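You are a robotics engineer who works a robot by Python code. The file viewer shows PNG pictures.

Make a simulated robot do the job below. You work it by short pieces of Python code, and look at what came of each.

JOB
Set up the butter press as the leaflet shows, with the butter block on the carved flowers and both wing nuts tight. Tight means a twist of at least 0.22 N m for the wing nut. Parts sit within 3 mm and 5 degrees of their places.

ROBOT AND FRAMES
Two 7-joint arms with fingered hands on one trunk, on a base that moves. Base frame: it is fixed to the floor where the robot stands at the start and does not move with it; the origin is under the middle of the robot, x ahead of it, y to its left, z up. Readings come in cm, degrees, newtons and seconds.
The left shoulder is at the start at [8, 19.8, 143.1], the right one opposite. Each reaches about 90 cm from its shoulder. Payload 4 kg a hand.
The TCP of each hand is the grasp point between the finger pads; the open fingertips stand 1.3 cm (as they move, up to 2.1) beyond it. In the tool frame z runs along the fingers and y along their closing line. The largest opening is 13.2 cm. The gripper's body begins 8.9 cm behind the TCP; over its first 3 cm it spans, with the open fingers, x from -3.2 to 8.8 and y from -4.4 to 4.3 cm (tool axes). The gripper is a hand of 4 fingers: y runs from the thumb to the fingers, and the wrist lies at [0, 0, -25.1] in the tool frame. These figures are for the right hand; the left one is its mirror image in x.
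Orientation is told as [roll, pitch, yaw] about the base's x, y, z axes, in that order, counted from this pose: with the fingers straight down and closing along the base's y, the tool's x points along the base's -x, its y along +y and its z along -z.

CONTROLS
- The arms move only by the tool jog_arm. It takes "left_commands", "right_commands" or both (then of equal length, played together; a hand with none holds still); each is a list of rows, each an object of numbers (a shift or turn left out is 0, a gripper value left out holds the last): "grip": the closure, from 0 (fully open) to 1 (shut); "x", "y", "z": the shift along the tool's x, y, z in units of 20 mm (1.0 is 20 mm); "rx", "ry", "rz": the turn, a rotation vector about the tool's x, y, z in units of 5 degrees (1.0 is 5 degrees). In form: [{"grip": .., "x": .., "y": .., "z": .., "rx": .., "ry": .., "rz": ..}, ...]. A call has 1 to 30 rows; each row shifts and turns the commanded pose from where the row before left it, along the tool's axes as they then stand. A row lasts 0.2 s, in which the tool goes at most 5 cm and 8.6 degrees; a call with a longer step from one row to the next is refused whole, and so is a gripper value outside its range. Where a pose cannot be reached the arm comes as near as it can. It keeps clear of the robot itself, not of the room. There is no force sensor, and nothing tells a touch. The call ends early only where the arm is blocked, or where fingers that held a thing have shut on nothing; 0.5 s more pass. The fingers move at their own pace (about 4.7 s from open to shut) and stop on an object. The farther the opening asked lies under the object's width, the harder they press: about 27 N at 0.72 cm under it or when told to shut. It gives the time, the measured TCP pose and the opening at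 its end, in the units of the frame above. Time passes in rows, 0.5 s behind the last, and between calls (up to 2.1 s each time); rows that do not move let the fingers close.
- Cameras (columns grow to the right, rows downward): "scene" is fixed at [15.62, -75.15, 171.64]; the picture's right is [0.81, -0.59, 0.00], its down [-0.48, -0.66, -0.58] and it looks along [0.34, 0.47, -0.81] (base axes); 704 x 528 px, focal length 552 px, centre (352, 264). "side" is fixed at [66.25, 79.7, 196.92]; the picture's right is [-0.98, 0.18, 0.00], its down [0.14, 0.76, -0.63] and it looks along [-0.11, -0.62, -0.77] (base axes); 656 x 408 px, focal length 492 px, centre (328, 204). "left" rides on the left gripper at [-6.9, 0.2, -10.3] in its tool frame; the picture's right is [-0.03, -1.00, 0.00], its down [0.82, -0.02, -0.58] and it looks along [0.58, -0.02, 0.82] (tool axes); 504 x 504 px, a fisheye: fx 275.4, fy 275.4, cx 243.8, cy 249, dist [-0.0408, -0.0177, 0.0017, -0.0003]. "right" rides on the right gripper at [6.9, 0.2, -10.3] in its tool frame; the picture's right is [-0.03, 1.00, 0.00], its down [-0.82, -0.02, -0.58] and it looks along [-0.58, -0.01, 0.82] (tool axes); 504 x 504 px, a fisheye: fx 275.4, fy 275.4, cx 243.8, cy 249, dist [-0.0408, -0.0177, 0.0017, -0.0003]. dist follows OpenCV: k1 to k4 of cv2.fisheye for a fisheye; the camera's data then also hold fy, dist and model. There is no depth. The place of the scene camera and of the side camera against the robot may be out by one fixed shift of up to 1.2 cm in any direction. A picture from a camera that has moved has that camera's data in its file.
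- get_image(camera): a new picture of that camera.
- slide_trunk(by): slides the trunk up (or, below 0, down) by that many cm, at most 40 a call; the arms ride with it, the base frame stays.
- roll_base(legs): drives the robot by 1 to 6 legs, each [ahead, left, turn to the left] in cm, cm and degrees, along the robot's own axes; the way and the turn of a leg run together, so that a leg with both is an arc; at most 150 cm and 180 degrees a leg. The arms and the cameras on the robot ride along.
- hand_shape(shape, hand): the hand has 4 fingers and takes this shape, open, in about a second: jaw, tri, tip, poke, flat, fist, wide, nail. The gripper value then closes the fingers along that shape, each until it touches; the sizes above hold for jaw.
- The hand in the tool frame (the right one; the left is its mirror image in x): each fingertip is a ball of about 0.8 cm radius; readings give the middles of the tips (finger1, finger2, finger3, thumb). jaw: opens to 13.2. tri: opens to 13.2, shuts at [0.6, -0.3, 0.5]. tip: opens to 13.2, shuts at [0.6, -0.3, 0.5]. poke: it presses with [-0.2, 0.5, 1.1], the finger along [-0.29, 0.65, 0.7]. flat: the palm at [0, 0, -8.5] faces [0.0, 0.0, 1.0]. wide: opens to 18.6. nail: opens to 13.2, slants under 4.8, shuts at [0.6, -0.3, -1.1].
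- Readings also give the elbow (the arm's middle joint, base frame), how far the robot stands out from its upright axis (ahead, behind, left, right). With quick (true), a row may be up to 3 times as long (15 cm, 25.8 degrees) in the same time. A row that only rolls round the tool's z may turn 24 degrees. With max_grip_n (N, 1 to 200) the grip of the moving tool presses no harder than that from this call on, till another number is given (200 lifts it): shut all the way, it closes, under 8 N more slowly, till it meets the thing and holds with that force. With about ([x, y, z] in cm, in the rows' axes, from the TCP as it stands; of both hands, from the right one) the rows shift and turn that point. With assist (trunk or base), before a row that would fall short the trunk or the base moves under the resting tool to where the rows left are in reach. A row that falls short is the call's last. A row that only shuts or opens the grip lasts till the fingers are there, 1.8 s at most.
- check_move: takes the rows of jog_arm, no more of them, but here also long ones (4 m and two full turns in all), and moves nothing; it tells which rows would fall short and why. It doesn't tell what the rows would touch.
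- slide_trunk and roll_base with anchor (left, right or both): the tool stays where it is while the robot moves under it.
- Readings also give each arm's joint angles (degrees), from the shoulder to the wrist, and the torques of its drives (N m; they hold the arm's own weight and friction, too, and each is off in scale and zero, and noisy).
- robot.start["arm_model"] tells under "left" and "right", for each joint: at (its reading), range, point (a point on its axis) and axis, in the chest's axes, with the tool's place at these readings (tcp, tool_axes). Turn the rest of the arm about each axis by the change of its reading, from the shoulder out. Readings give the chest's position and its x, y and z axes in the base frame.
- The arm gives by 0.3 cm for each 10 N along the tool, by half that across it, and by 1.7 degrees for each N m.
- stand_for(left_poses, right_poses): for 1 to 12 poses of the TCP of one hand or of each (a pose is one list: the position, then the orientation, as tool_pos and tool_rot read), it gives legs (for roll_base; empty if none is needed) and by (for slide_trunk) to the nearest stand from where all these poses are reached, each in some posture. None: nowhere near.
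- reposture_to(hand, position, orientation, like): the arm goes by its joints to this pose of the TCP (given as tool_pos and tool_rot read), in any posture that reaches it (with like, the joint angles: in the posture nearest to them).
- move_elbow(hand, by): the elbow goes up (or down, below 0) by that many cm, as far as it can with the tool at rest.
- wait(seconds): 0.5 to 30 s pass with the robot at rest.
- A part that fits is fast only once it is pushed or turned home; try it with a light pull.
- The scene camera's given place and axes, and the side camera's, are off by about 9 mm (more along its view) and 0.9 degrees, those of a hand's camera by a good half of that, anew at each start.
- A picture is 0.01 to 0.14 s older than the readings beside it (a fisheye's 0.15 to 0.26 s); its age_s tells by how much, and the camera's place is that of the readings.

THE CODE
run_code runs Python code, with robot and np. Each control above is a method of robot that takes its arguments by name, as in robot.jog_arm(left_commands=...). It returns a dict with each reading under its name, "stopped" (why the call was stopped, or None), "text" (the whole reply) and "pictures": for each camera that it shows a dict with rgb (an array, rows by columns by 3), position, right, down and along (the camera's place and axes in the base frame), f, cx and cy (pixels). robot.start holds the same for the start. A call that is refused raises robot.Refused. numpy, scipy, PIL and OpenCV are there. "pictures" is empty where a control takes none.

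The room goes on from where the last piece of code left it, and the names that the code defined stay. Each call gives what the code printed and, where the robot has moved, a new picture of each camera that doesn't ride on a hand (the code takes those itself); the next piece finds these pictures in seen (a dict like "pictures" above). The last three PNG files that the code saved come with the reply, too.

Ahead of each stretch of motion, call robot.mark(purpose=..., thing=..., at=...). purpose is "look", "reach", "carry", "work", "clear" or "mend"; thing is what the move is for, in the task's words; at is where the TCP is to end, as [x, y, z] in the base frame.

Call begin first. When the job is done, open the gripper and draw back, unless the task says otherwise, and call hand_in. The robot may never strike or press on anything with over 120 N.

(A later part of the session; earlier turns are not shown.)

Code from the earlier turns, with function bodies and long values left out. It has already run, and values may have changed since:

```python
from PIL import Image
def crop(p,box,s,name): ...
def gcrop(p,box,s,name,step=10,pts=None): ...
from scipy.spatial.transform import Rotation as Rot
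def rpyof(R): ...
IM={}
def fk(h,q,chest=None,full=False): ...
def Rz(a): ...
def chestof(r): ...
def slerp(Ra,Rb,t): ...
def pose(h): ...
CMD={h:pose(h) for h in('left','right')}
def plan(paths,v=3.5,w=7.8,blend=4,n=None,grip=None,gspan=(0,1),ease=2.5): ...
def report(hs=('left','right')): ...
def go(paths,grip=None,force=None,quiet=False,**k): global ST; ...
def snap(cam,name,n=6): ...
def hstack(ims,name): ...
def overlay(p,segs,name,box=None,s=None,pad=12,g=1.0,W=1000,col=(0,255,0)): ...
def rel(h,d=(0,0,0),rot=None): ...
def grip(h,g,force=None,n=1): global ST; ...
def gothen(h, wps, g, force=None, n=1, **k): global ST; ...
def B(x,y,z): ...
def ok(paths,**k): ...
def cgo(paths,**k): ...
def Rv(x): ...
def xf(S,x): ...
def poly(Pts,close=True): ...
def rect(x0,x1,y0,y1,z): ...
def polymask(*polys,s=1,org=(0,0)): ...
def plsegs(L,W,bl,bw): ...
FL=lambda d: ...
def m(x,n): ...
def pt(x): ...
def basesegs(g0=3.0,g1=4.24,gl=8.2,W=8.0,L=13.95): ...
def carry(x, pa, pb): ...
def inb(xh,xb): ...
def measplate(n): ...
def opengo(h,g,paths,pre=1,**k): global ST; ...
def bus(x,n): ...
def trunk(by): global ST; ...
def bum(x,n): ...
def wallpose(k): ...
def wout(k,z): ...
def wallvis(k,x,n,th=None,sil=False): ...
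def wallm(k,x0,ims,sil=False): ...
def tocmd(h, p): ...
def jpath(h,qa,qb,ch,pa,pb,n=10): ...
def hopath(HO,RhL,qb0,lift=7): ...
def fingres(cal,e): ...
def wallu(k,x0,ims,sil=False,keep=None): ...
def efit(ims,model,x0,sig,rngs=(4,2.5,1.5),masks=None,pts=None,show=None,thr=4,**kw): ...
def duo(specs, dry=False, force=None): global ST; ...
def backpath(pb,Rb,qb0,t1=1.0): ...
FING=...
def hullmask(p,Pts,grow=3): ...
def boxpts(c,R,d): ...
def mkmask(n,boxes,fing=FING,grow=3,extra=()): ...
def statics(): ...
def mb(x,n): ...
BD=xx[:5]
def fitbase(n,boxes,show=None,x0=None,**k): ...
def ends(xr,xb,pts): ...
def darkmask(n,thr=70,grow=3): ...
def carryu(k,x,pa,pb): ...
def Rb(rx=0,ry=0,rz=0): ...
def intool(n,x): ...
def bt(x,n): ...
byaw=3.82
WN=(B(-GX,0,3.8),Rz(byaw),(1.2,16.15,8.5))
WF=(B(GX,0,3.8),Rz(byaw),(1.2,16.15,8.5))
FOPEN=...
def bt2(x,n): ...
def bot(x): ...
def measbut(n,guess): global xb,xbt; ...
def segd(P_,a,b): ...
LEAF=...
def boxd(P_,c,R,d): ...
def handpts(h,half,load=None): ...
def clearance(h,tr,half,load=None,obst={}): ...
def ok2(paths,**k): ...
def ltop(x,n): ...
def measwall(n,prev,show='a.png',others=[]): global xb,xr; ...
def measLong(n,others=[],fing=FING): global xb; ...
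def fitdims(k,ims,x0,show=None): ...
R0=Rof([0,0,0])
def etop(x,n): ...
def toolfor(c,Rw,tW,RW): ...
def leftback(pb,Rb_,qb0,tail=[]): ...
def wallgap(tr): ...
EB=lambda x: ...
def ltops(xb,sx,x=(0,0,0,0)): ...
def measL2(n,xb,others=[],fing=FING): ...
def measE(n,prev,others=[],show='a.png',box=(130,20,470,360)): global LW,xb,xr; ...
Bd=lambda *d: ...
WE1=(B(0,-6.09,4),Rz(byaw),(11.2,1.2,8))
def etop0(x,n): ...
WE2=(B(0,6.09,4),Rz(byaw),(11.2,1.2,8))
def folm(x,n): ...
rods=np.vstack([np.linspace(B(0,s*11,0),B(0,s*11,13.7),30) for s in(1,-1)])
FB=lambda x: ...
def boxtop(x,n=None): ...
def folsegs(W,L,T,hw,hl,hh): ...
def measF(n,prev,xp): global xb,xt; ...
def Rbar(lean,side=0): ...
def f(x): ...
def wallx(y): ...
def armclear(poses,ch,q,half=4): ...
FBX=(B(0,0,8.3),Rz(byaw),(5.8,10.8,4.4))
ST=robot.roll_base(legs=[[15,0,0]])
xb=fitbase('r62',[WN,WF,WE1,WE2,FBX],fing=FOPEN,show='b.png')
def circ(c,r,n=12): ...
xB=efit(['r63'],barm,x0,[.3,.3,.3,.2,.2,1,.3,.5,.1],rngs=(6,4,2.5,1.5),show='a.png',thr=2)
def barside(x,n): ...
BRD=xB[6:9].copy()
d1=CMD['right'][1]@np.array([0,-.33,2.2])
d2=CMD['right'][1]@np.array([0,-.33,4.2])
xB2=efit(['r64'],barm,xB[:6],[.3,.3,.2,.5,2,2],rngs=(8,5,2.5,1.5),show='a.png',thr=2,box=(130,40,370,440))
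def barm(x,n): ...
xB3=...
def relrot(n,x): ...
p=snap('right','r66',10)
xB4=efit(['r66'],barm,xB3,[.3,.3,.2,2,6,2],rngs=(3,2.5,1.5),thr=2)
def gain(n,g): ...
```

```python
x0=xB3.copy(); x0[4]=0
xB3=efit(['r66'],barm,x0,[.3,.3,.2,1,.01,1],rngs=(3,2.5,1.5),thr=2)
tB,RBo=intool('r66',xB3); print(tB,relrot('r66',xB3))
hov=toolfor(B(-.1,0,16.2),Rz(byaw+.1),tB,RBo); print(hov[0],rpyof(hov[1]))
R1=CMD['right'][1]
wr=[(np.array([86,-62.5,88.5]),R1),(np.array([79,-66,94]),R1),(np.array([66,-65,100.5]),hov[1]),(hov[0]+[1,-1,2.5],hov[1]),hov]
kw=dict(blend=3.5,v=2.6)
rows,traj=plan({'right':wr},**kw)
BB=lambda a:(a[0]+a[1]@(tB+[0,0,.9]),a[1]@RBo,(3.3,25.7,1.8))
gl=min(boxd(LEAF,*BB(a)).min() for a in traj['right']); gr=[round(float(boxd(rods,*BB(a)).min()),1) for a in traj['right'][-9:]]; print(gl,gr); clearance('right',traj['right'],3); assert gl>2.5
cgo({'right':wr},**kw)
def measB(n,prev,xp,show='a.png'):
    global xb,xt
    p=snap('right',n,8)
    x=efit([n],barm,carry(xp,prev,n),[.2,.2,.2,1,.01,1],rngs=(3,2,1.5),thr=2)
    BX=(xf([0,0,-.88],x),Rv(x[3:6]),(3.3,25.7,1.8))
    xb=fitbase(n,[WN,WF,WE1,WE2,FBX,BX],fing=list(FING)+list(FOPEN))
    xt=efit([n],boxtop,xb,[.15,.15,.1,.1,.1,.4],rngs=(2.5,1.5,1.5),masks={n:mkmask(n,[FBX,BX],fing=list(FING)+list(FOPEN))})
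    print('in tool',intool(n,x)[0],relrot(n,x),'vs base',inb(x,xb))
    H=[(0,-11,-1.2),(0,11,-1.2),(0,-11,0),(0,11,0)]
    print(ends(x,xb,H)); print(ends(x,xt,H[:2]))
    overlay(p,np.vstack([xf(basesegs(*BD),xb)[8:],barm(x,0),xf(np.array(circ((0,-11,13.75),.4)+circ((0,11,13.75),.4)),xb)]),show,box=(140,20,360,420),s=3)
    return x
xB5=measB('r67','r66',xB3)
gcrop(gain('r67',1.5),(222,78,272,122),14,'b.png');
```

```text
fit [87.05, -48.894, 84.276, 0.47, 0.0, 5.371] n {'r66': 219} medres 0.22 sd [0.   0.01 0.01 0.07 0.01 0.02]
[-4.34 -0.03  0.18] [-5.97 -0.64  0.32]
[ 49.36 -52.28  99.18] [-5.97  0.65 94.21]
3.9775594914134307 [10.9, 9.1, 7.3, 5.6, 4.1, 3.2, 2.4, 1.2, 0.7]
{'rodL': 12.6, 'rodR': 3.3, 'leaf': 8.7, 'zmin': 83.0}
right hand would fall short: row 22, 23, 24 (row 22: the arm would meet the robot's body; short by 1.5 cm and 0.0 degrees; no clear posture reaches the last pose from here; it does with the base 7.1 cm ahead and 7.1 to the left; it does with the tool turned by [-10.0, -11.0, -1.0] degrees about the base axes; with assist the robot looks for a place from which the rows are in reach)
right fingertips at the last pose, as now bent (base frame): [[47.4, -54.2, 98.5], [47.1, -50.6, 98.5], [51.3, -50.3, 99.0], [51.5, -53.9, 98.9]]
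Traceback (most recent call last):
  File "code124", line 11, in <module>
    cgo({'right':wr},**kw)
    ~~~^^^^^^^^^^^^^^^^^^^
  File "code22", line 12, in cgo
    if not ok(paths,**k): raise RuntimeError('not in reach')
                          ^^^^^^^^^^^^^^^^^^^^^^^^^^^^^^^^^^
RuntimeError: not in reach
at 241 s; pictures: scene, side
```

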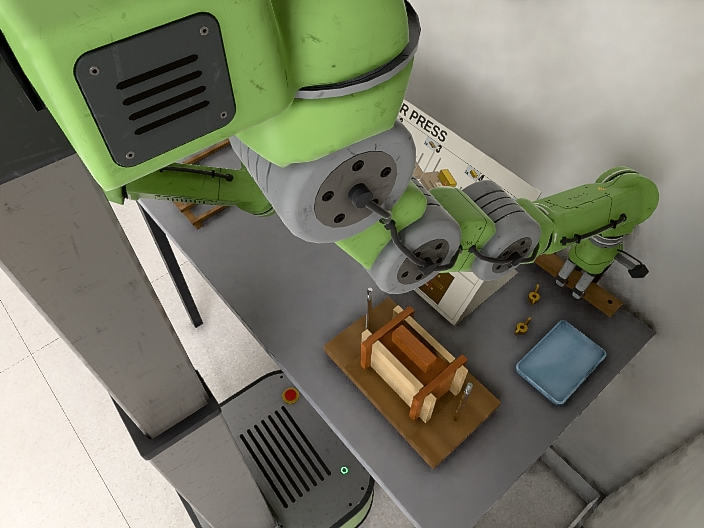

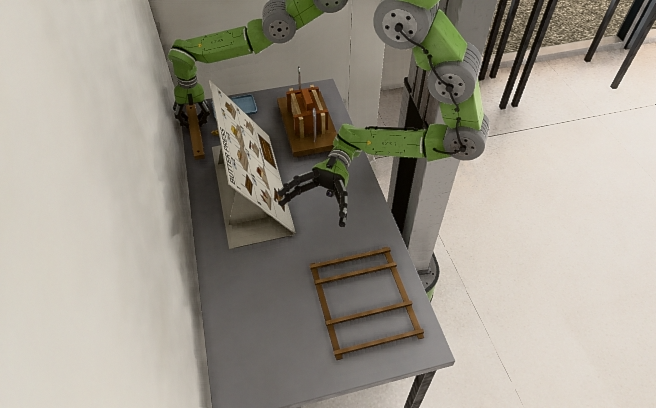

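```python
def chk(h,poses,shift=(0,0,0),start=None,step=25):
    prev=CMD[h]; rows=[]; idx=[]
    for p_,R_ in poses:
        p_=np.array(p_)+shift; ang=np.degrees(Rot.from_matrix(prev[1].T@R_).magnitude()); n=max(1,int(np.ceil(ang/100)))
        a=prev
        for t in np.linspace(0,1,n+1)[1:]:
            cur=(a[0]+(p_-a[0])*t,slerp(a[1],R_,t))
            dp=prev[1].T@(cur[0]-prev[0])/2; dr=np.degrees(Rot.from_matrix(prev[1].T@cur[1]).as_rotvec())/5
            rows.append(dict(zip(['x','y','z','rx','ry','rz'],[round(float(v),4) for v in np.r_[dp,dr]]))); prev=cur
        idx.append(len(rows))
    r=robot.check_move(**{h+'_commands':rows}); print(shift,idx,r['text'].split('\n')[0][:400]); return r
Ry_=lambda a:Rz(a)@R0
seq=[(np.array([66,-63,100.5]),hov[1]),(hov[0]+[0,0,1.5],hov[1]),(hov[0]-[0,0,4.2],hov[1]),(hov[0],hov[1]),(np.array([73,-53,90.]),Ry_(5)),(np.array([72.95,-52.9,81.6]),Ry_(5)),(np.array([65,-50,99.]),Ry_(5)),(B(0,11,17.5),Ry_(60)),(B(0,11,13.5),Ry_(60)),(B(0,11,17.5),Ry_(0)),
     (np.array([80,-53,90.]),Ry_(30)),(np.array([80.1,-49.5,81.6]),Ry_(30)),(np.array([65,-55,99.]),Ry_(30)),(B(0,-11,17.5),Ry_(60)),(B(0,-11,13.5),Ry_(60))]
for s in(2.5,3.5,4.5,5.5,7): r=chk('right',seq,(s,0,0))
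print(r.keys())
```

```text
(2.5, 0, 0) [1, 2, 3, 4, 5, 6, 7, 8, 9, 10, 11, 12, 13, 14, 15] right hand would fall short: row 2, 3, 4, 14 (row 2: the arm would meet the robot's body; short by 1.1 cm and 0.0 degrees; another posture of the arm reaches the last pose; with assist the robot looks for a place from which the rows are in reach)
(3.5, 0, 0) [1, 2, 3, 4, 5, 6, 7, 8, 9, 10, 11, 12, 13, 14, 15] right hand would fall short: row 3, 14 (row 3: the arm would meet the robot's body; short by 3.8 cm and 0.0 degrees; another posture of the arm reaches the last pose; with assist the robot looks for a place from which the rows are in reach)
(4.5, 0, 0) [1, 2, 3, 4, 5, 6, 7, 8, 9, 10, 11, 12, 13, 14, 15] right hand would fall short: row 3, 14 (row 3: the arm would meet the robot's body; short by 0.7 cm and 0.0 degrees; another posture of the arm reaches the last pose; with assist the robot looks for a place from which the rows are in reach)
(5.5, 0, 0) [1, 2, 3, 4, 5, 6, 7, 8, 9, 10, 11, 12, 13, 14, 15] right hand would fall short: row 14 (row 14: the arm would meet the robot's body; short by 3.5 cm and 7.0 degrees; another posture of the arm reaches the last pose; with assist the robot looks for a place from which the rows are in reach)
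(7, 0, 0) [1, 2, 3, 4, 5, 6, 7, 8, 9, 10, 11, 12, 13, 14, 15] right hand would fall short: row 12 (row 12: the arm is stretched; short by 0.7 cm and 0.0 degrees; another posture of the arm reaches the last pose; with assist the robot looks for a place from which the rows are in reach)
dict_keys(['stopped', 'text', 'right hand would fall short', 'right fingertips at the last pose, as now bent (base frame)', 'pictures'])
at 241 s; pictures: scene, side
```

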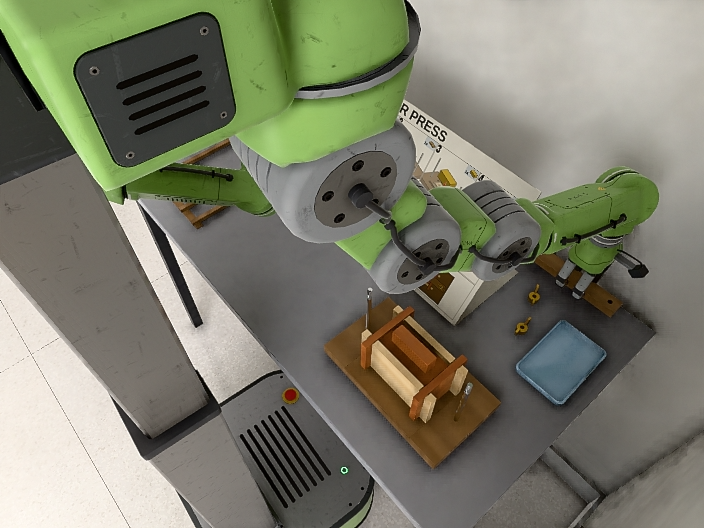

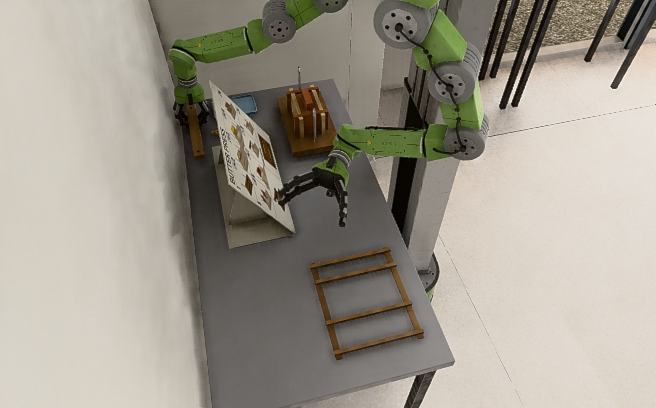

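```python
for s in[(4,4,0),(5,4,0),(6,4,0),(4,7,0),(5,7,0),(6,7,0),(6.5,2,0),(8,3,0),(8,3,3)]: r=chk('right',seq,s)
```

```text
(4, 4, 0) [1, 2, 3, 4, 5, 6, 7, 8, 9, 10, 11, 12, 13, 14, 15] right hand would fall short: row 14 (row 14: the arm would meet the robot's body; short by 7.8 cm and 16.0 degrees; another posture of the arm reaches the last pose; with assist the robot looks for a place from which the rows are in reach)
(5, 4, 0) [1, 2, 3, 4, 5, 6, 7, 8, 9, 10, 11, 12, 13, 14, 15] right hand would fall short: row 14 (row 14: the arm would meet the robot's body; short by 6.7 cm and 13.0 degrees; another posture of the arm reaches the last pose; with assist the robot looks for a place from which the rows are in reach)
(6, 4, 0) [1, 2, 3, 4, 5, 6, 7, 8, 9, 10, 11, 12, 13, 14, 15] right hand would fall short: row 14 (row 14: the arm would meet the robot's body; short by 4.6 cm and 9.0 degrees; another posture of the arm reaches the last pose; with assist the robot looks for a place from which the rows are in reach)
(4, 7, 0) [1, 2, 3, 4, 5, 6, 7, 8, 9, 10, 11, 12, 13, 14, 15] right hand would fall short: row 14, 15 (row 14: the arm would meet the robot's body; short by 4.5 cm and 9.0 degrees; another posture of the arm reaches the last pose; with assist the robot looks for a place from which the rows are in reach)
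(5, 7, 0) [1, 2, 3, 4, 5, 6, 7, 8, 9, 10, 11, 12, 13, 14, 15] right hand would fall short: row 14 (row 14: the arm would meet the robot's body; short by 3.9 cm and 8.0 degrees; another posture of the arm reaches the last pose; with assist the robot looks for a place from which the rows are in reach)
(6, 7, 0) [1, 2, 3, 4, 5, 6, 7, 8, 9, 10, 11, 12, 13, 14, 15] right hand would fall short: row 14 (row 14: the arm would meet the robot's body; short by 3.8 cm and 7.0 degrees; another posture of the arm reaches the last pose; with assist the robot looks for a place from which the rows are in reach)
(6.5, 2, 0) [1, 2, 3, 4, 5, 6, 7, 8, 9, 10, 11, 12, 13, 14, 15] right hand would fall short: row 14 (row 14: the arm would meet the robot's body; short by 3.8 cm and 7.0 degrees; another posture of the arm reaches the last pose; with assist the robot looks for a place from which the rows are in reach)
(8, 3, 0) [1, 2, 3, 4, 5, 6, 7, 8, 9, 10, 11, 12, 13, 14, 15] right hand would fall short: row 12 (row 12: the arm is stretched; short by 2.2 cm and 0.0 degrees; another posture of the arm reaches the last pose; with assist the robot looks for a place from which the rows are in reach)
(8, 3, 3) [1, 2, 3, 4, 5, 6, 7, 8, 9, 10, 11, 12, 13, 14, 15] right hand would fall short: row 2, 14, 15 (row 2: the arm would meet the robot's body; short by 4.7 cm and 0.0 degrees; another posture of the arm reaches the last pose; with assist the robot looks for a place from which the rows are in reach)
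at 241 s; pictures: scene, side
```

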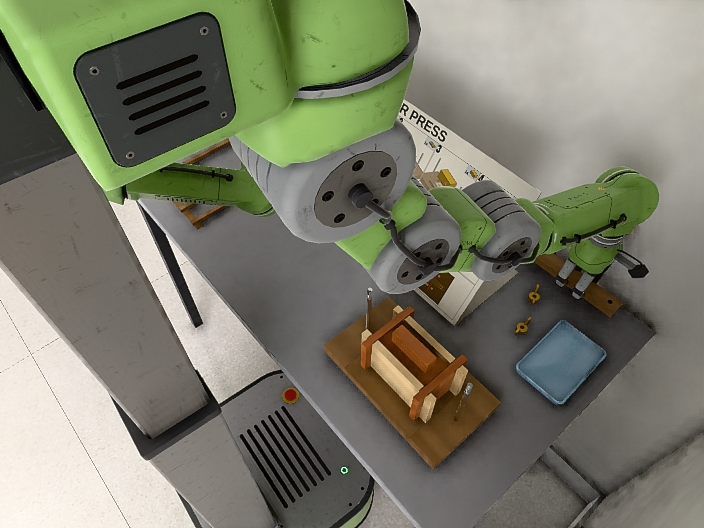

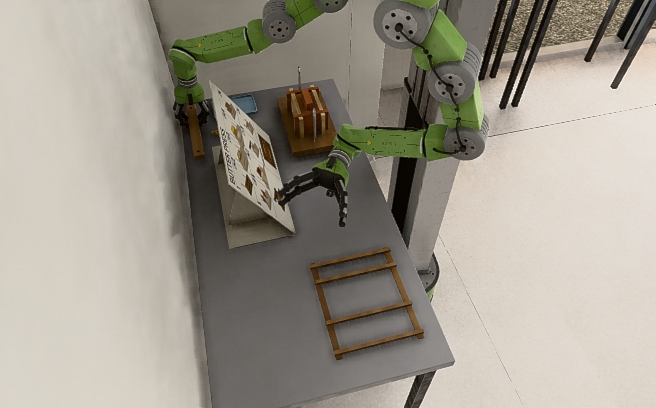

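```python
wr=[(np.array([86,-62.5,88.5]),R1),(np.array([77,-66,96]),R1)]
kw=dict(blend=3.5,v=2.6)
rows,traj=plan({'right':wr},**kw); gl=min(boxd(LEAF,*BB(a)).min() for a in traj['right']); print(gl); assert gl>2.5
cgo({'right':wr},**kw)
def roll(legs):
    global ST
    a=np.array(ST['robot x, y, heading']); ST=robot.roll_base(legs=legs); b=np.array(ST['robot x, y, heading']); print(ST['stopped'],a,b)
    D=Rz(b[2]-a[2])
    for h in CMD: CMD[h]=(np.r_[b[:2],0]+D@(CMD[h][0]-np.r_[a[:2],0]),D@CMD[h][1])
    report()
roll([[-9,0,0]])
CMD['right']=(pose('right')[0]-[.1,0,0],pose('right')[1]); CMD['left']=pose('left')
wr=[(np.array([62,-62,100.8]),hov[1]),(hov[0]+[1,-1,2.2],hov[1]),hov]
rows,traj=plan({'right':wr},**kw); gl=min(boxd(LEAF,*BB(a)).min() for a in traj['right']); gr=[round(float(boxd(rods,*BB(a)).min()),1) for a in traj['right'][-9:]]; print(gl,gr); assert gl>2.5
cgo({'right':wr},**kw)
def measB(n,prev,xp,show='a.png'):
    global xb,xt
    p=snap('right',n,8)
    x=efit([n],barm,carry(xp,prev,n),[.2,.2,.2,1,.01,1],rngs=(3,2,1.5),thr=2)
    BX=(xf([0,0,-.88],x),Rv(x[3:6]),(3.3,25.7,1.8))
    xb=fitbase(n,[WN,WF,WE1,WE2,FBX,BX],fing=list(FING)+list(FOPEN))
    xt=efit([n],boxtop,xb,[.15,.15,.1,.1,.1,.4],rngs=(2.5,1.5,1.5),masks={n:mkmask(n,[FBX,BX],fing=list(FING)+list(FOPEN))})
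    print('in tool',intool(n,x)[0],relrot(n,x),'vs base',inb(x,xb))
    H=[(0,-11,-1.2),(0,11,-1.2),(0,-11,0),(0,11,0)]
    print(ends(x,xb,H)); print(ends(x,xt,H[:2]))
    overlay(p,np.vstack([xf(basesegs(*BD),xb)[8:],barm(x,0),xf(np.array(circ((0,-11,13.75),.4)+circ((0,11,13.75),.4)),xb)]),show,box=(140,20,360,420),s=3)
    return x
xB5=measB('r67','r66',xB3)
gcrop(gain('r67',1.5),(222,78,272,122),14,'b.png');
```

```text
5.158461658526891
11 rows
right pos [ 77.   -66.18  96.21] rot [-5.9, 0.1, 95.7] err [ 0.   -0.18  0.21] [-0.11  0.09  0.08] w 2.7
   q [24.1, -1.7, 50.1, 54.8, 141.4, 121.1, -70.6] tq [0.03, 11.34, 12.7, 5.66, 0.02, 0.1, 0.21] elb [46.23, -54.07, 117.85]
t 244.2 chest [25.32, -28.4, 142.98] stopped None
None [ 25.23 -28.36   0.2 ] [ 16.12 -28.54   0.2 ]
left pos [ 46.89   6.95 104.15] rot [123.3, 89.5, -0.9] err [-0.42  0.09  0.14] [ 0.06 -0.21 -0.2 ] w 13.75
   q [-30.4, -45.7, 13.1, 107.9, 56.0, 104.6, 162.0] tq [0.2, -2.02, 4.85, 6.51, -1.09, -0.21, -0.11] elb [8.43, 0.69, 115.27]
right pos [ 67.49 -66.09  96.35] rot [-6.3, 0.1, 95.5] err [-0.4   0.09  0.35] [-0.07 -0.31 -0.12] w 2.7
   q [24.1, -1.7, 50.1, 54.7, 141.4, 121.0, -70.6] tq [-0.37, 11.65, 13.21, 6.05, 0.16, 0.03, 0.25] elb [37.33, -53.91, 117.66]
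t 246.0 chest [15.7, -28.29, 143.02] stopped None
5.540071439433826 [10.9, 9.2, 7.4, 5.6, 4.1, 3.0, 2.3, 1.1, 0.7]
STOPPED t: 248.9
left_tool_pos: [47.42, 6.86, 103.99]
left_tool_rot: [117.7, 89.8, -6.2]
left_gripper_width: 13.75
left_shape: wide
left_fingertips: [[-1.8, 7.84, 0.28], [1.8, 7.85, 0.31], [1.81, -7.88, 0.18], [-1.77, -7.91, 0.31]]
left_joint angles: [-30.4, -49.1, 19.2, 104.7, 56.0, 104.7, 162.5]
left_joint torques: [0.56, -2.79, 4.49, 6.46, -1.19, -0.08, -0.15]
left_elbow: [8.87, 0.6, 115.24]
right_tool_pos: [53.99, -55.48, 101.22]
right_tool_rot: [-6.1, 0.8, 94.1]
right_gripper_width: 2.7
right_shape: jaw
right_fingertips: [[1.85, 2.15, 0.51], [-1.73, 2.1, 0.5], [-1.83, -2.11, 0.36], [1.8, -2.01, 0.48]]
right_joint angles: [15.0, -37.5, 59.0, 96.2, 123.0, 145.5, -76.9]
right_joint torques: [0.48, 3.22, 10.47, 5.87, 0.14, -0.01, 0.19]
right_elbow: [23.51, -47.56, 115.2]
right joints allow a turn about the tool's z of: [260.0, -20.0]
trunk travel left (down, up): [-83.8, 0.2]
robot x, y, heading: [16.11, -28.31, -0.1]
stands out: [43.8, 27.5, 40.9, 36.7]
chest position: [16.3, -28.37, 142.77]
chest axes: [[1.0, -0.0004, -0.0013], [0.0004, 1.0, 0.0003], [0.0013, -0.0003, 1.0]]
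stopped in row 10 (right hand): the arm was blocked (arm near the robot's body); the commanded pose is now the measured one
right pos [ 53.99 -55.48 101.22] rot [-6.1, 0.8, 94.1] err [ 4.63 -3.2   2.04] [-0.14 -0.14 -0.1 ] w 2.7
   q [15.0, -37.5, 59.0, 96.2, 123.0, 145.5, -76.9] tq [0.48, 3.22, 10.47, 5.87, 0.14, -0.01, 0.19] elb [23.51, -47.56, 115.2]
t 248.9 chest [16.3, -28.37, 142.77] stopped stopped in row 10 (right hand): the arm was blocked (arm near the robot's body); the commanded pose is now the measured one
Traceback (most recent call last):
  File "code127", line 15, in <module>
    cgo({'right':wr},**kw)
    ~~~^^^^^^^^^^^^^^^^^^^
  File "code22", line 13, in cgo
    go(paths,**k)
    ~~^^^^^^^^^^^
  File "code11", line 62, in go
    raise RuntimeError('stopped')
RuntimeError: stopped
at 249 s; pictures: scene, side
```

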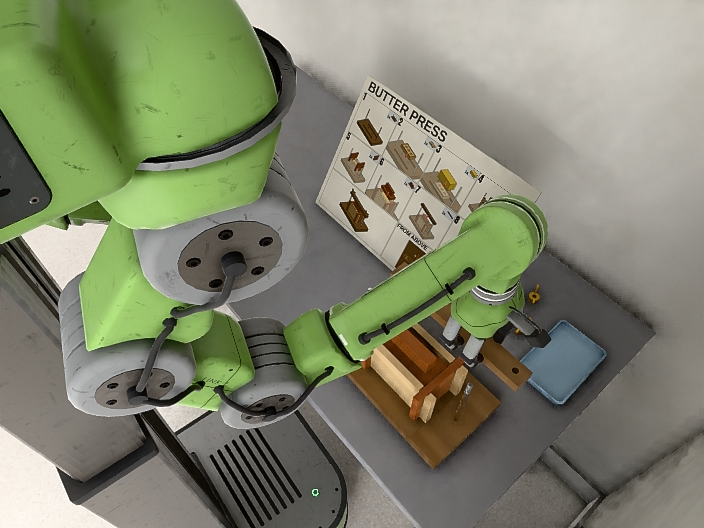

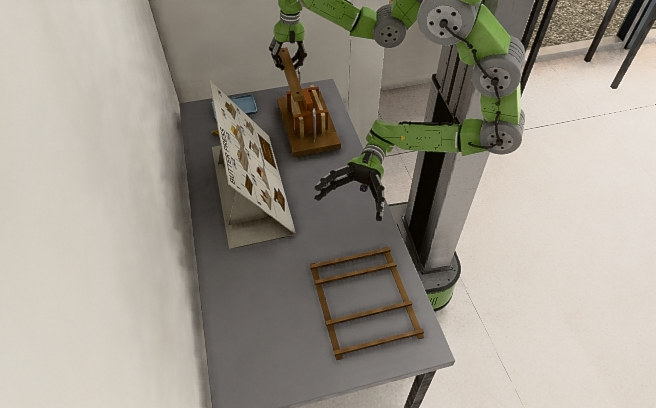

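```python
for s in [(0,0,0),(2,0,0),(4,0,0),(6,0,0),(0,5,0),(2,5,0),(4,5,0),(3,9,0)]:
    s=np.array(s,float)
    wr=[(hov[0]+[.5,-.5,1.8]+s,hov[1]),(hov[0]+s,hov[1]),(hov[0]+s-[0,0,4.2],hov[1]),(hov[0]+s,hov[1]),(B(0,-11,17.5)+s,Ry_(90)),(B(0,-11,13.5)+s,Ry_(90))]
    rows,traj=plan({'right':wr},blend=.1,v=1.6); r=robot.check_move(right_commands=rows['right'][:30]); print(s,len(rows['right']),r['text'].split('\n')[0][:330])
def plist(P_): return [list(map(float,np.r_[p_,rpyof(R_)])) for p_,R_ in P_]
print(robot.stand_for(right_poses=plist([hov,(hov[0]-[0,0,4.2],hov[1]),(B(0,-11,17.5),Ry_(90)),(B(0,-11,13.5),Ry_(-60)),(B(0,11,17.5),Ry_(90)),(B(0,11,13.5),Ry_(-60))]))['text'])
print(fk('right',np.array(ST['right_joint angles']),chestof(ST),True)[2].round(1))
```

```text
[0. 0. 0.] 19 every row is in reach
[2. 0. 0.] 18 every row is in reach
[4. 0. 0.] 18 every row is in reach
[6. 0. 0.] 18 every row is in reach
[0. 5. 0.] 21 every row is in reach
[2. 5. 0.] 21 every row is in reach
[4. 5. 0.] 21 every row is in reach
[3. 9. 0.] 23 every row is in reach
legs: []
by: 0.0
[[ 24.  -47.9 152.8]
 [ 24.1 -48.  142.8]
 [ 14.2 -45.3 129.5]
 [ 23.4 -47.8 115.2]
 [ 33.3 -50.5 116.5]
 [ 51.1 -55.2 126.2]
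 [ 51.8 -55.3 119.2]]
at 249 s; pictures: scene, side
```

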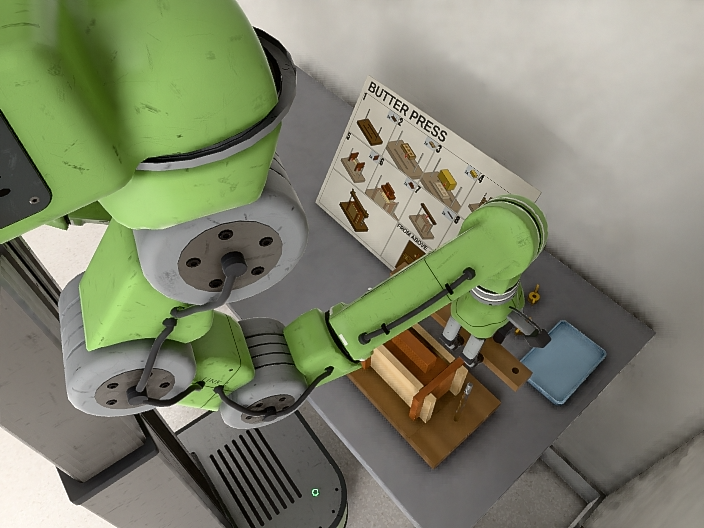

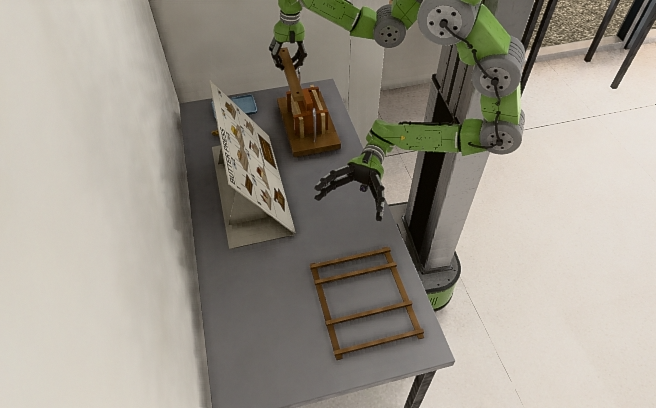

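```python
ST=robot.roll_base(legs=[[0,-7,0]],anchor='right'); print(ST['stopped'],ST['robot x, y, heading'])
for h in CMD: CMD[h]=pose(h)
report()
wr=[(hov[0]+[.6,-.5,1.6],hov[1]),hov]
cgo({'right':wr},blend=1.5,v=1.5)
def measB(n,prev,xp,show='a.png'):
    global xb,xt
    p=snap('right',n,8)
    x=efit([n],barm,carry(xp,prev,n),[.2,.2,.2,1,.01,1],rngs=(3,2,1.5),thr=2)
    BX=(xf([0,0,-.88],x),Rv(x[3:6]),(3.3,25.7,1.8))
    xb=fitbase(n,[WN,WF,WE1,WE2,FBX,BX],fing=list(FING)+list(FOPEN))
    xt=efit([n],boxtop,xb,[.15,.15,.1,.1,.1,.4],rngs=(2.5,1.5,1.5),masks={n:mkmask(n,[FBX,BX],fing=list(FING)+list(FOPEN))})
    print('in tool',intool(n,x)[0],relrot(n,x),'vs base',inb(x,xb))
    H=[(0,-11,-1.2),(0,11,-1.2),(0,-11,0),(0,11,0)]
    print(ends(x,xb,H)); print(ends(x,xt,H[:2]))
    overlay(p,np.vstack([xf(basesegs(*BD),xb)[8:],barm(x,0),xf(np.array(circ((0,-11,13.75),.4)+circ((0,11,13.75),.4)),xb)]),show,box=(140,20,360,420),s=3)
    return x
xB5=measB('r67','r66',xB3)
gcrop(gain('r67',1.5),(222,78,272,122),14,'b.png');
```

```text
None [16.31, -35.26, -0.0]
left pos [ 47.33   0.09 104.11] rot [103.4, 89.8, -20.6] err [0. 0. 0.] [0. 0. 0.] w 13.75
   q [-30.4, -49.1, 19.2, 104.7, 56.0, 104.7, 162.5] tq [-0.04, -3.22, 4.33, 6.6, -1.16, -0.09, -0.17] elb [8.82, -6.55, 115.62]
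right pos [ 53.89 -55.56 101.26] rot [-6.1, 0.9, 94.1] err [0. 0. 0.] [0. 0. 0.] w 2.7
   q [0.6, -37.8, 56.5, 99.7, 120.2, 147.0, -64.4] tq [0.47, 2.93, 10.35, 5.25, 0.06, 0.03, 0.27] elb [22.52, -54.94, 114.85]
t 251.2 chest [16.22, -35.16, 142.76] stopped None
7 rows
right pos [ 49.33 -52.22  99.09] rot [-5.8, 0.8, 94.1] err [-0.03  0.06 -0.09] [-0.16  0.16 -0.11] w 2.7
   q [-7.5, -42.5, 47.7, 110.5, 123.4, 141.9, -52.6] tq [-0.01, 1.73, 9.02, 5.5, 0.08, -0.05, 0.22] elb [18.01, -55.79, 114.06]
t 253.5 chest [16.05, -35.31, 142.82] stopped None
fit [49.029, -47.926, 98.74, -0.291, 0.188, 3.814] n {'r67': 215} medres 0.37 sd [0.   0.01 0.01 0.08 0.01 0.02]
fit [49.226, -47.938, 82.575, 0.019, 0.002, 3.914] n {'r67': 64} medres 0.08 sd [0.01 0.01 0.03 0.1  0.1  0.09]
fit [49.241, -47.929, 82.598, 0.022, -0.005, 4.007] n {'r67': 61} medres 0.18 sd [0.02 0.02 0.03 0.08 0.08 0.09]
in tool [-4.35 -0.03  0.18] [-5.97 -0.61  0.4 ] vs base (array([-0.2 ,  0.03, 16.16]), array([-0.31,  0.19, -0.1 ]))
[[ -0.22 -10.98  15.02]
 [ -0.18  11.02  14.9 ]
 [ -0.22 -10.97  16.22]
 [ -0.18  11.03  16.1 ]]
[[ -0.25 -10.98  15.  ]
 [ -0.18  11.02  14.88]]
box (140, 20, 360, 420) s 3
at 254 s; pictures: scene, side, a.png, b.png
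```

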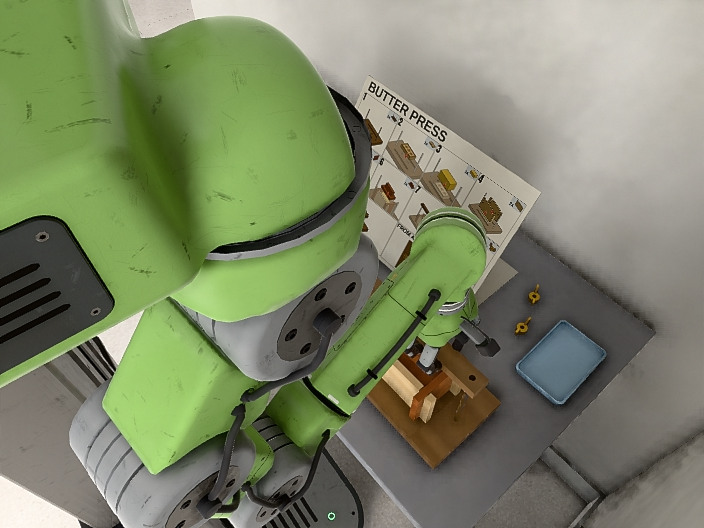

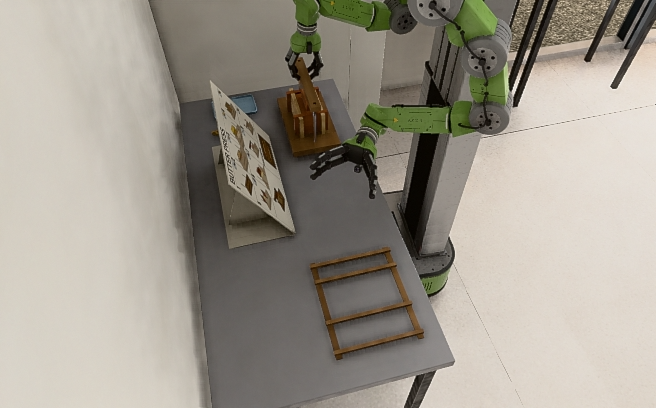

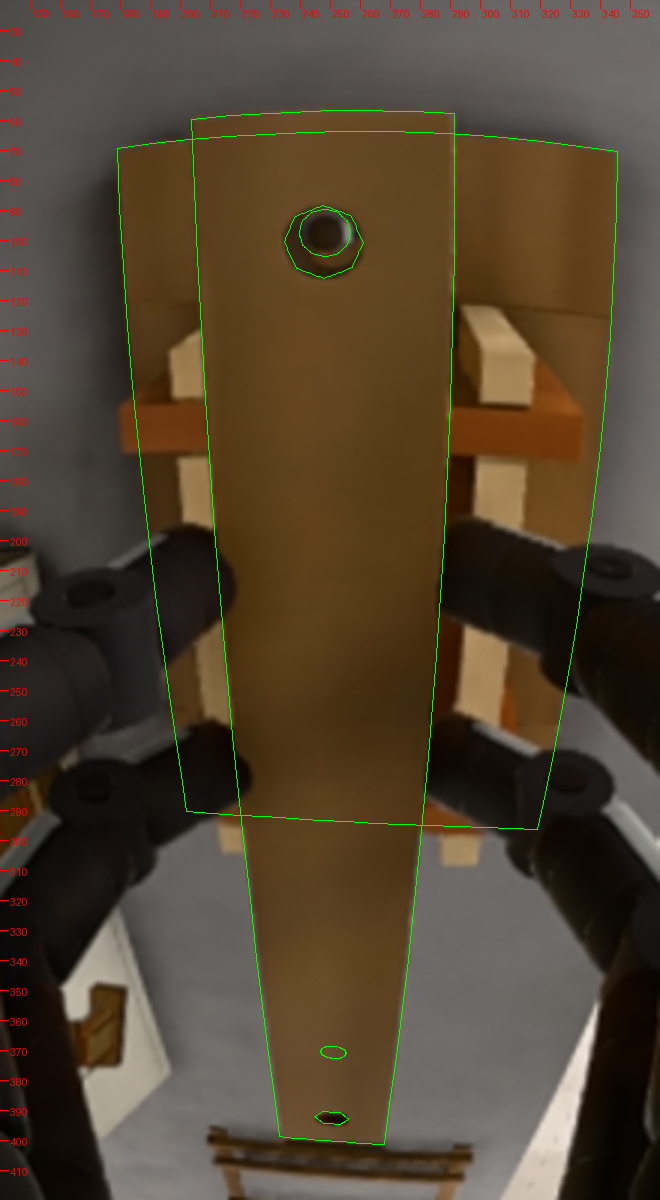

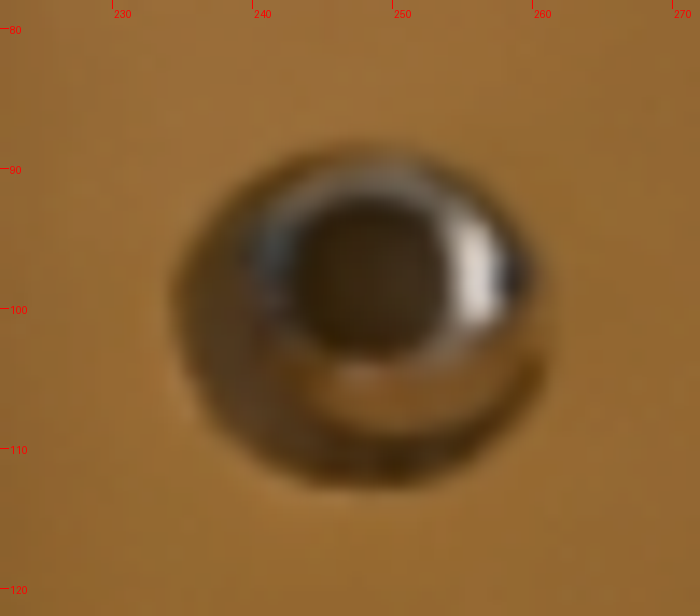

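```python
go({'right':[rel('right',Bd(.21,-.02,-.5),Rb(.3,0,.12))]},v=.25)
xB6=measB('r68','r67',xB5)
gcrop(gain('r68',1.5),(222,78,272,122),14,'b.png');
pd=snap('side','d12',6); gcrop(pd,(285,50,345,140),10,'c.png');
```

```text
5 rows
right pos [ 49.58 -52.47  98.46] rot [-6.2, 0.6, 94.2] err [ 0.01 -0.19 -0.22] [-0.23 -0.24 -0.12] w 2.7
   q [-6.9, -41.5, 46.2, 110.5, 125.0, 140.3, -51.8] tq [-0.06, 1.34, 8.86, 5.87, 0.1, -0.05, 0.23] elb [18.19, -55.79, 113.93]
t 254.7 chest [16.04, -35.31, 142.82] stopped None
fit [49.349, -47.785, 98.338, 0.217, -0.215, 3.735] n {'r68': 217} medres 0.35 sd [0.   0.01 0.01 0.07 0.01 0.02]
fit [49.25, -47.687, 82.662, 0.034, 0.001, 3.905] n {'r68': 64} medres 0.09 sd [0.02 0.01 0.03 0.1  0.1  0.08]
fit [49.256, -47.686, 82.685, 0.031, -0.001, 3.951] n {'r68': 61} medres 0.19 sd [0.02 0.02 0.03 0.08 0.08 0.09]
in tool [-4.34 -0.03  0.18] [-5.97 -0.68  0.44] vs base (array([ 0.09, -0.1 , 15.68]), array([ 0.18, -0.22, -0.17]))
[[  0.06 -11.09  14.44]
 [  0.13  10.91  14.51]
 [  0.06 -11.1   15.64]
 [  0.12  10.9   15.71]]
[[  0.05 -11.09  14.42]
 [  0.13  10.91  14.49]]
box (140, 20, 360, 420) s 3
at 255 s; pictures: scene, side, a.png, b.png, c.png
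```

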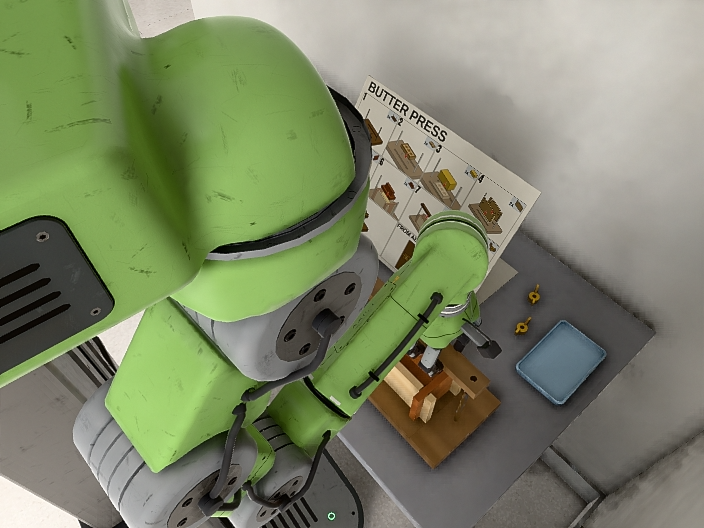

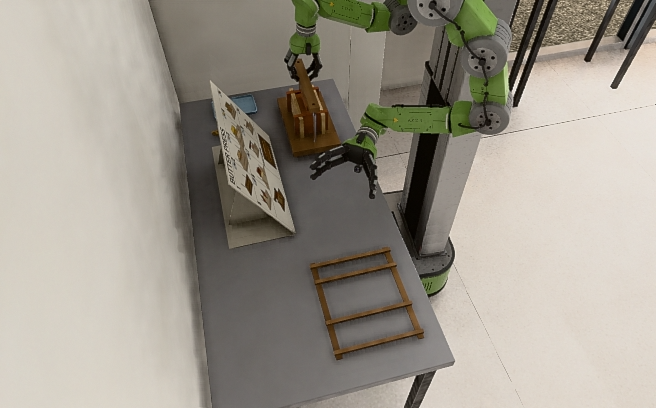

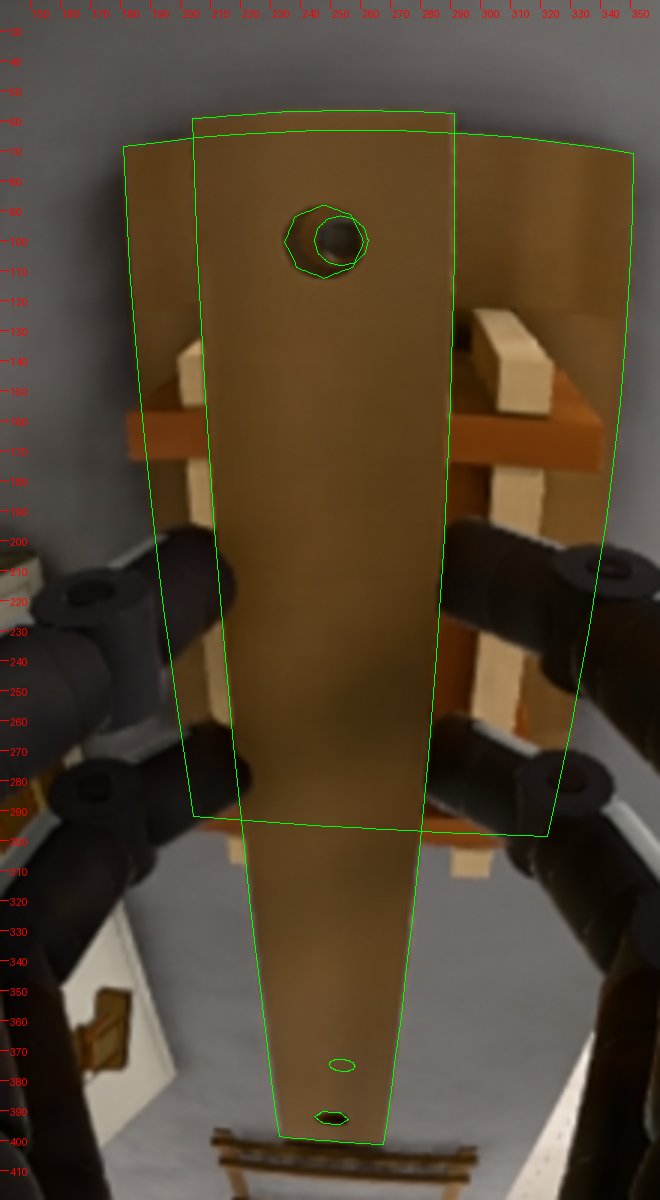

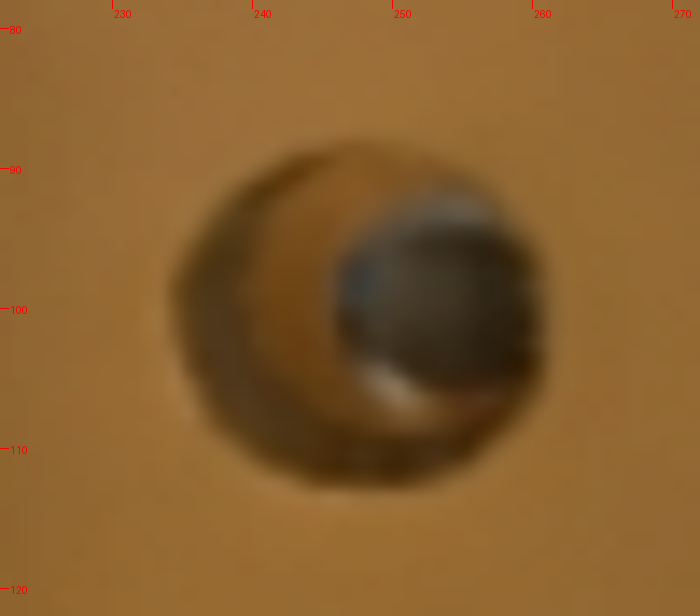

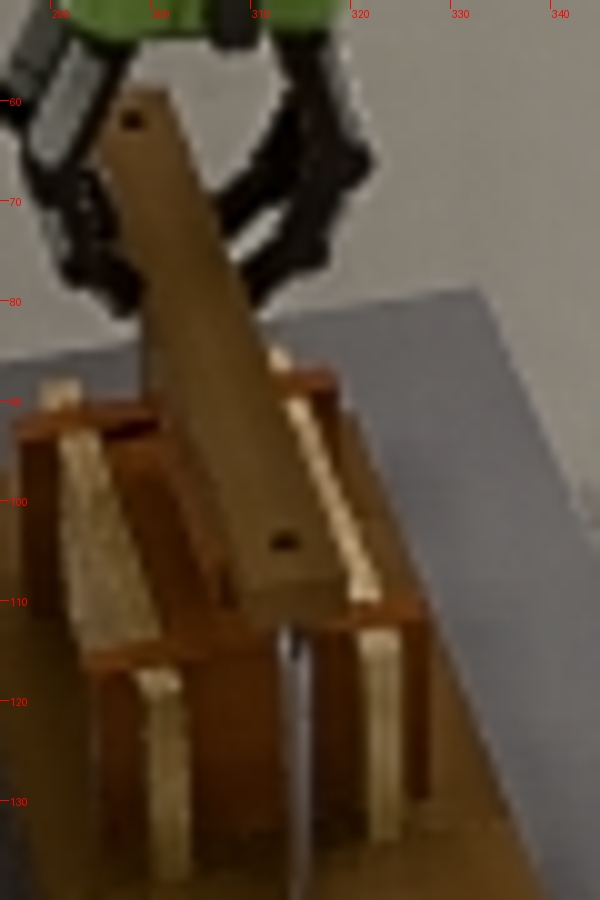

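```python
go({'right':[rel('right',Bd(-.09,.08,-.12),Rb(0,0,.12)),rel('right',Bd(-.09,.08,-.85),Rb(0,0,.12))]},v=.2,blend=.05)
xB7=measB('r69','r68',xB6)
gcrop(gain('r69',1.5),(222,78,272,122),14,'b.png');
```

```text
7 rows
right pos [ 49.48 -52.24  97.58] rot [-6.0, 0.7, 94.5] err [ 0.01 -0.03 -0.25] [-0.35 -0.05  0.05] w 2.7
   q [-7.1, -40.8, 44.0, 110.6, 126.7, 137.9, -50.2] tq [0.09, 0.94, 9.51, 5.49, -0.01, -0.11, 0.07] elb [17.53, -55.59, 113.5]
t 256.6 chest [16.04, -35.31, 142.82] stopped None
fit [49.301, -47.872, 97.27, -0.636, -0.04, 4.215] n {'r69': 214} medres 0.2 sd [0.   0.   0.02 0.11 0.01 0.02]
fit [49.262, -47.908, 82.673, 0.003, 0.003, 4.261] n {'r69': 66} medres 0.09 sd [0.01 0.01 0.03 0.1  0.1  0.08]
fit [49.288, -47.904, 82.719, 0.017, 0.001, 4.282] n {'r69': 65} medres 0.2 sd [0.02 0.02 0.03 0.08 0.08 0.07]
in tool [-4.35 -0.02  0.25] [-5.98  0.1   0.28] vs base (array([ 0.04,  0.03, 14.6 ]), array([-0.64, -0.04, -0.05]))
[[  0.03 -10.98  13.52]
 [  0.05  11.02  13.27]
 [  0.03 -10.96  14.72]
 [  0.05  11.03  14.47]]
[[  0.   -10.98  13.48]
 [  0.03  11.02  13.23]]
box (140, 20, 360, 420) s 3
at 257 s; pictures: scene, side, a.png, b.png
```

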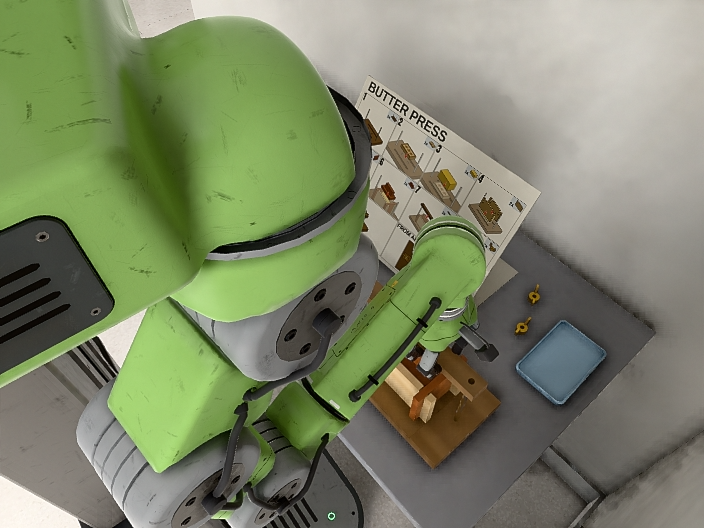

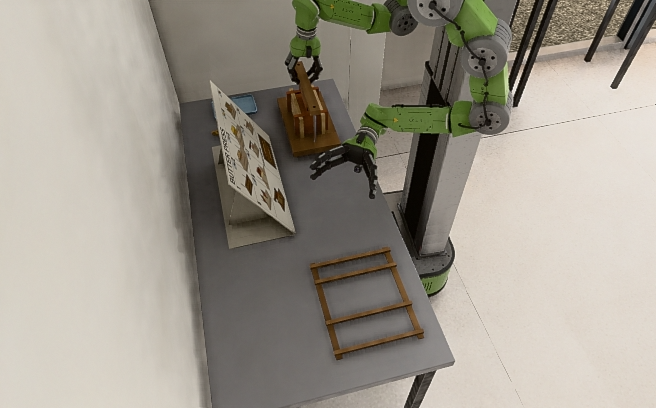

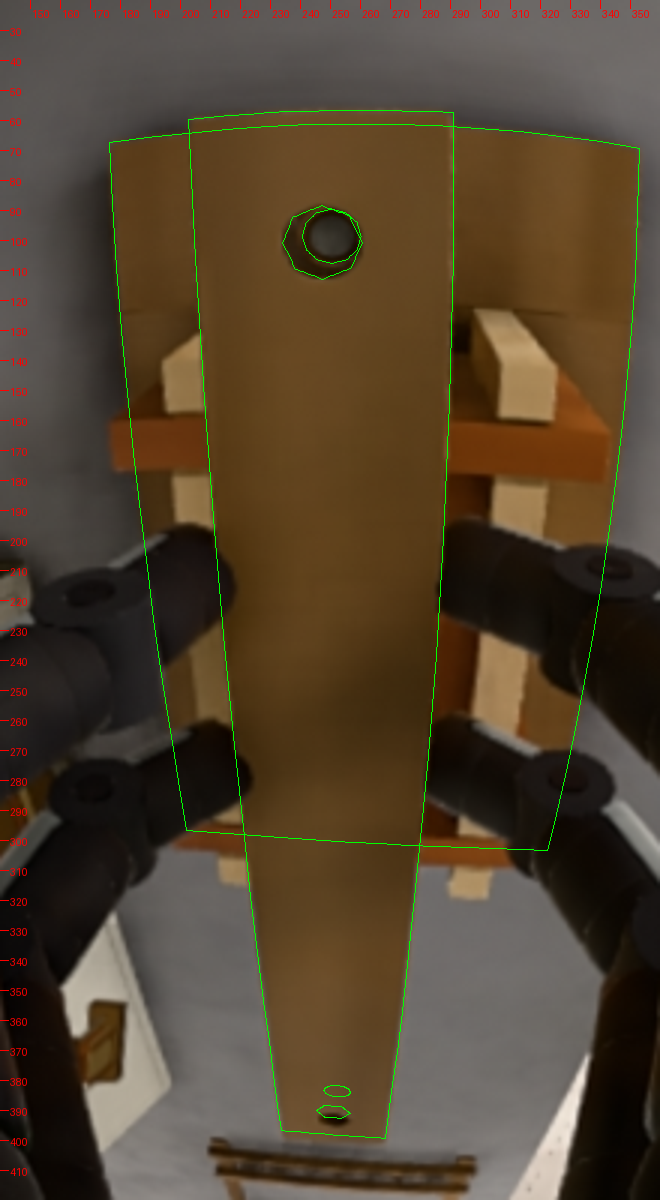

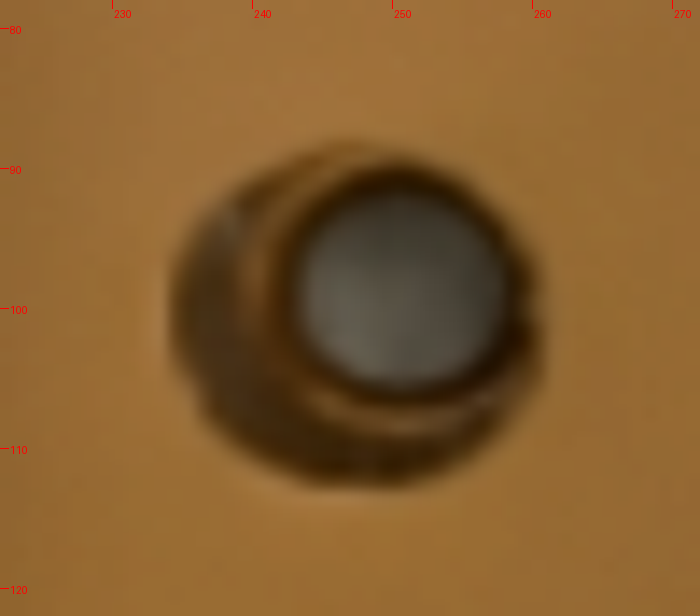

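```python
go({'right':[rel('right',Bd(-.01,0,-2.45))]},v=.4)
xB8=measB('r70','r68',xB6)
hstack([gcrop(gain('r70',1.5),(222,78,272,122),10,'/tmp/x.jpg'),gcrop(gain('r70',1.5),(225,375,275,419),10,'/tmp/x.jpg')],'b.png');
```

```text
9 rows
right pos [ 49.5  -52.25  95.56] rot [-6.1, 1.0, 94.5] err [ 0.04 -0.04  0.18] [-0.64 -0.18  0.05] w 2.7
   q [-7.6, -39.0, 39.3, 110.5, 130.1, 132.2, -45.9] tq [0.74, -0.43, 6.48, 4.15, 0.34, 0.1, 0.21] elb [17.25, -55.79, 112.94]
t 258.6 chest [16.14, -35.13, 142.86] stopped None
fit [49.259, -48.007, 95.052, -3.004, -0.273, 3.941] n {'r70': 206} medres 0.27 sd [0.   0.   0.01 0.09 0.01 0.02]
fit [49.265, -48.042, 82.708, 0.002, -0.001, 3.858] n {'r70': 66} medres 0.06 sd [0.02 0.01 0.03 0.1  0.1  0.08]
fit [49.259, -48.032, 82.729, 0.019, -0.035, 3.989] n {'r70': 100} medres 0.16 sd [0.01 0.01 0.02 0.07 0.08 0.06]
in tool [-4.36 -0.02  0.33] [-5.99  1.9   0.48] vs base (array([-0.  ,  0.04, 12.34]), array([-3.01, -0.27,  0.08]))
[[  0.02 -11.01  11.72]
 [ -0.01  10.96  10.57]
 [  0.01 -10.95  12.92]
 [ -0.02  11.02  11.77]]
[[  0.   -11.02  11.71]
 [  0.03  10.95  10.54]]
box (140, 20, 360, 420) s 3
at 259 s; pictures: scene, side, a.png, b.png
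```

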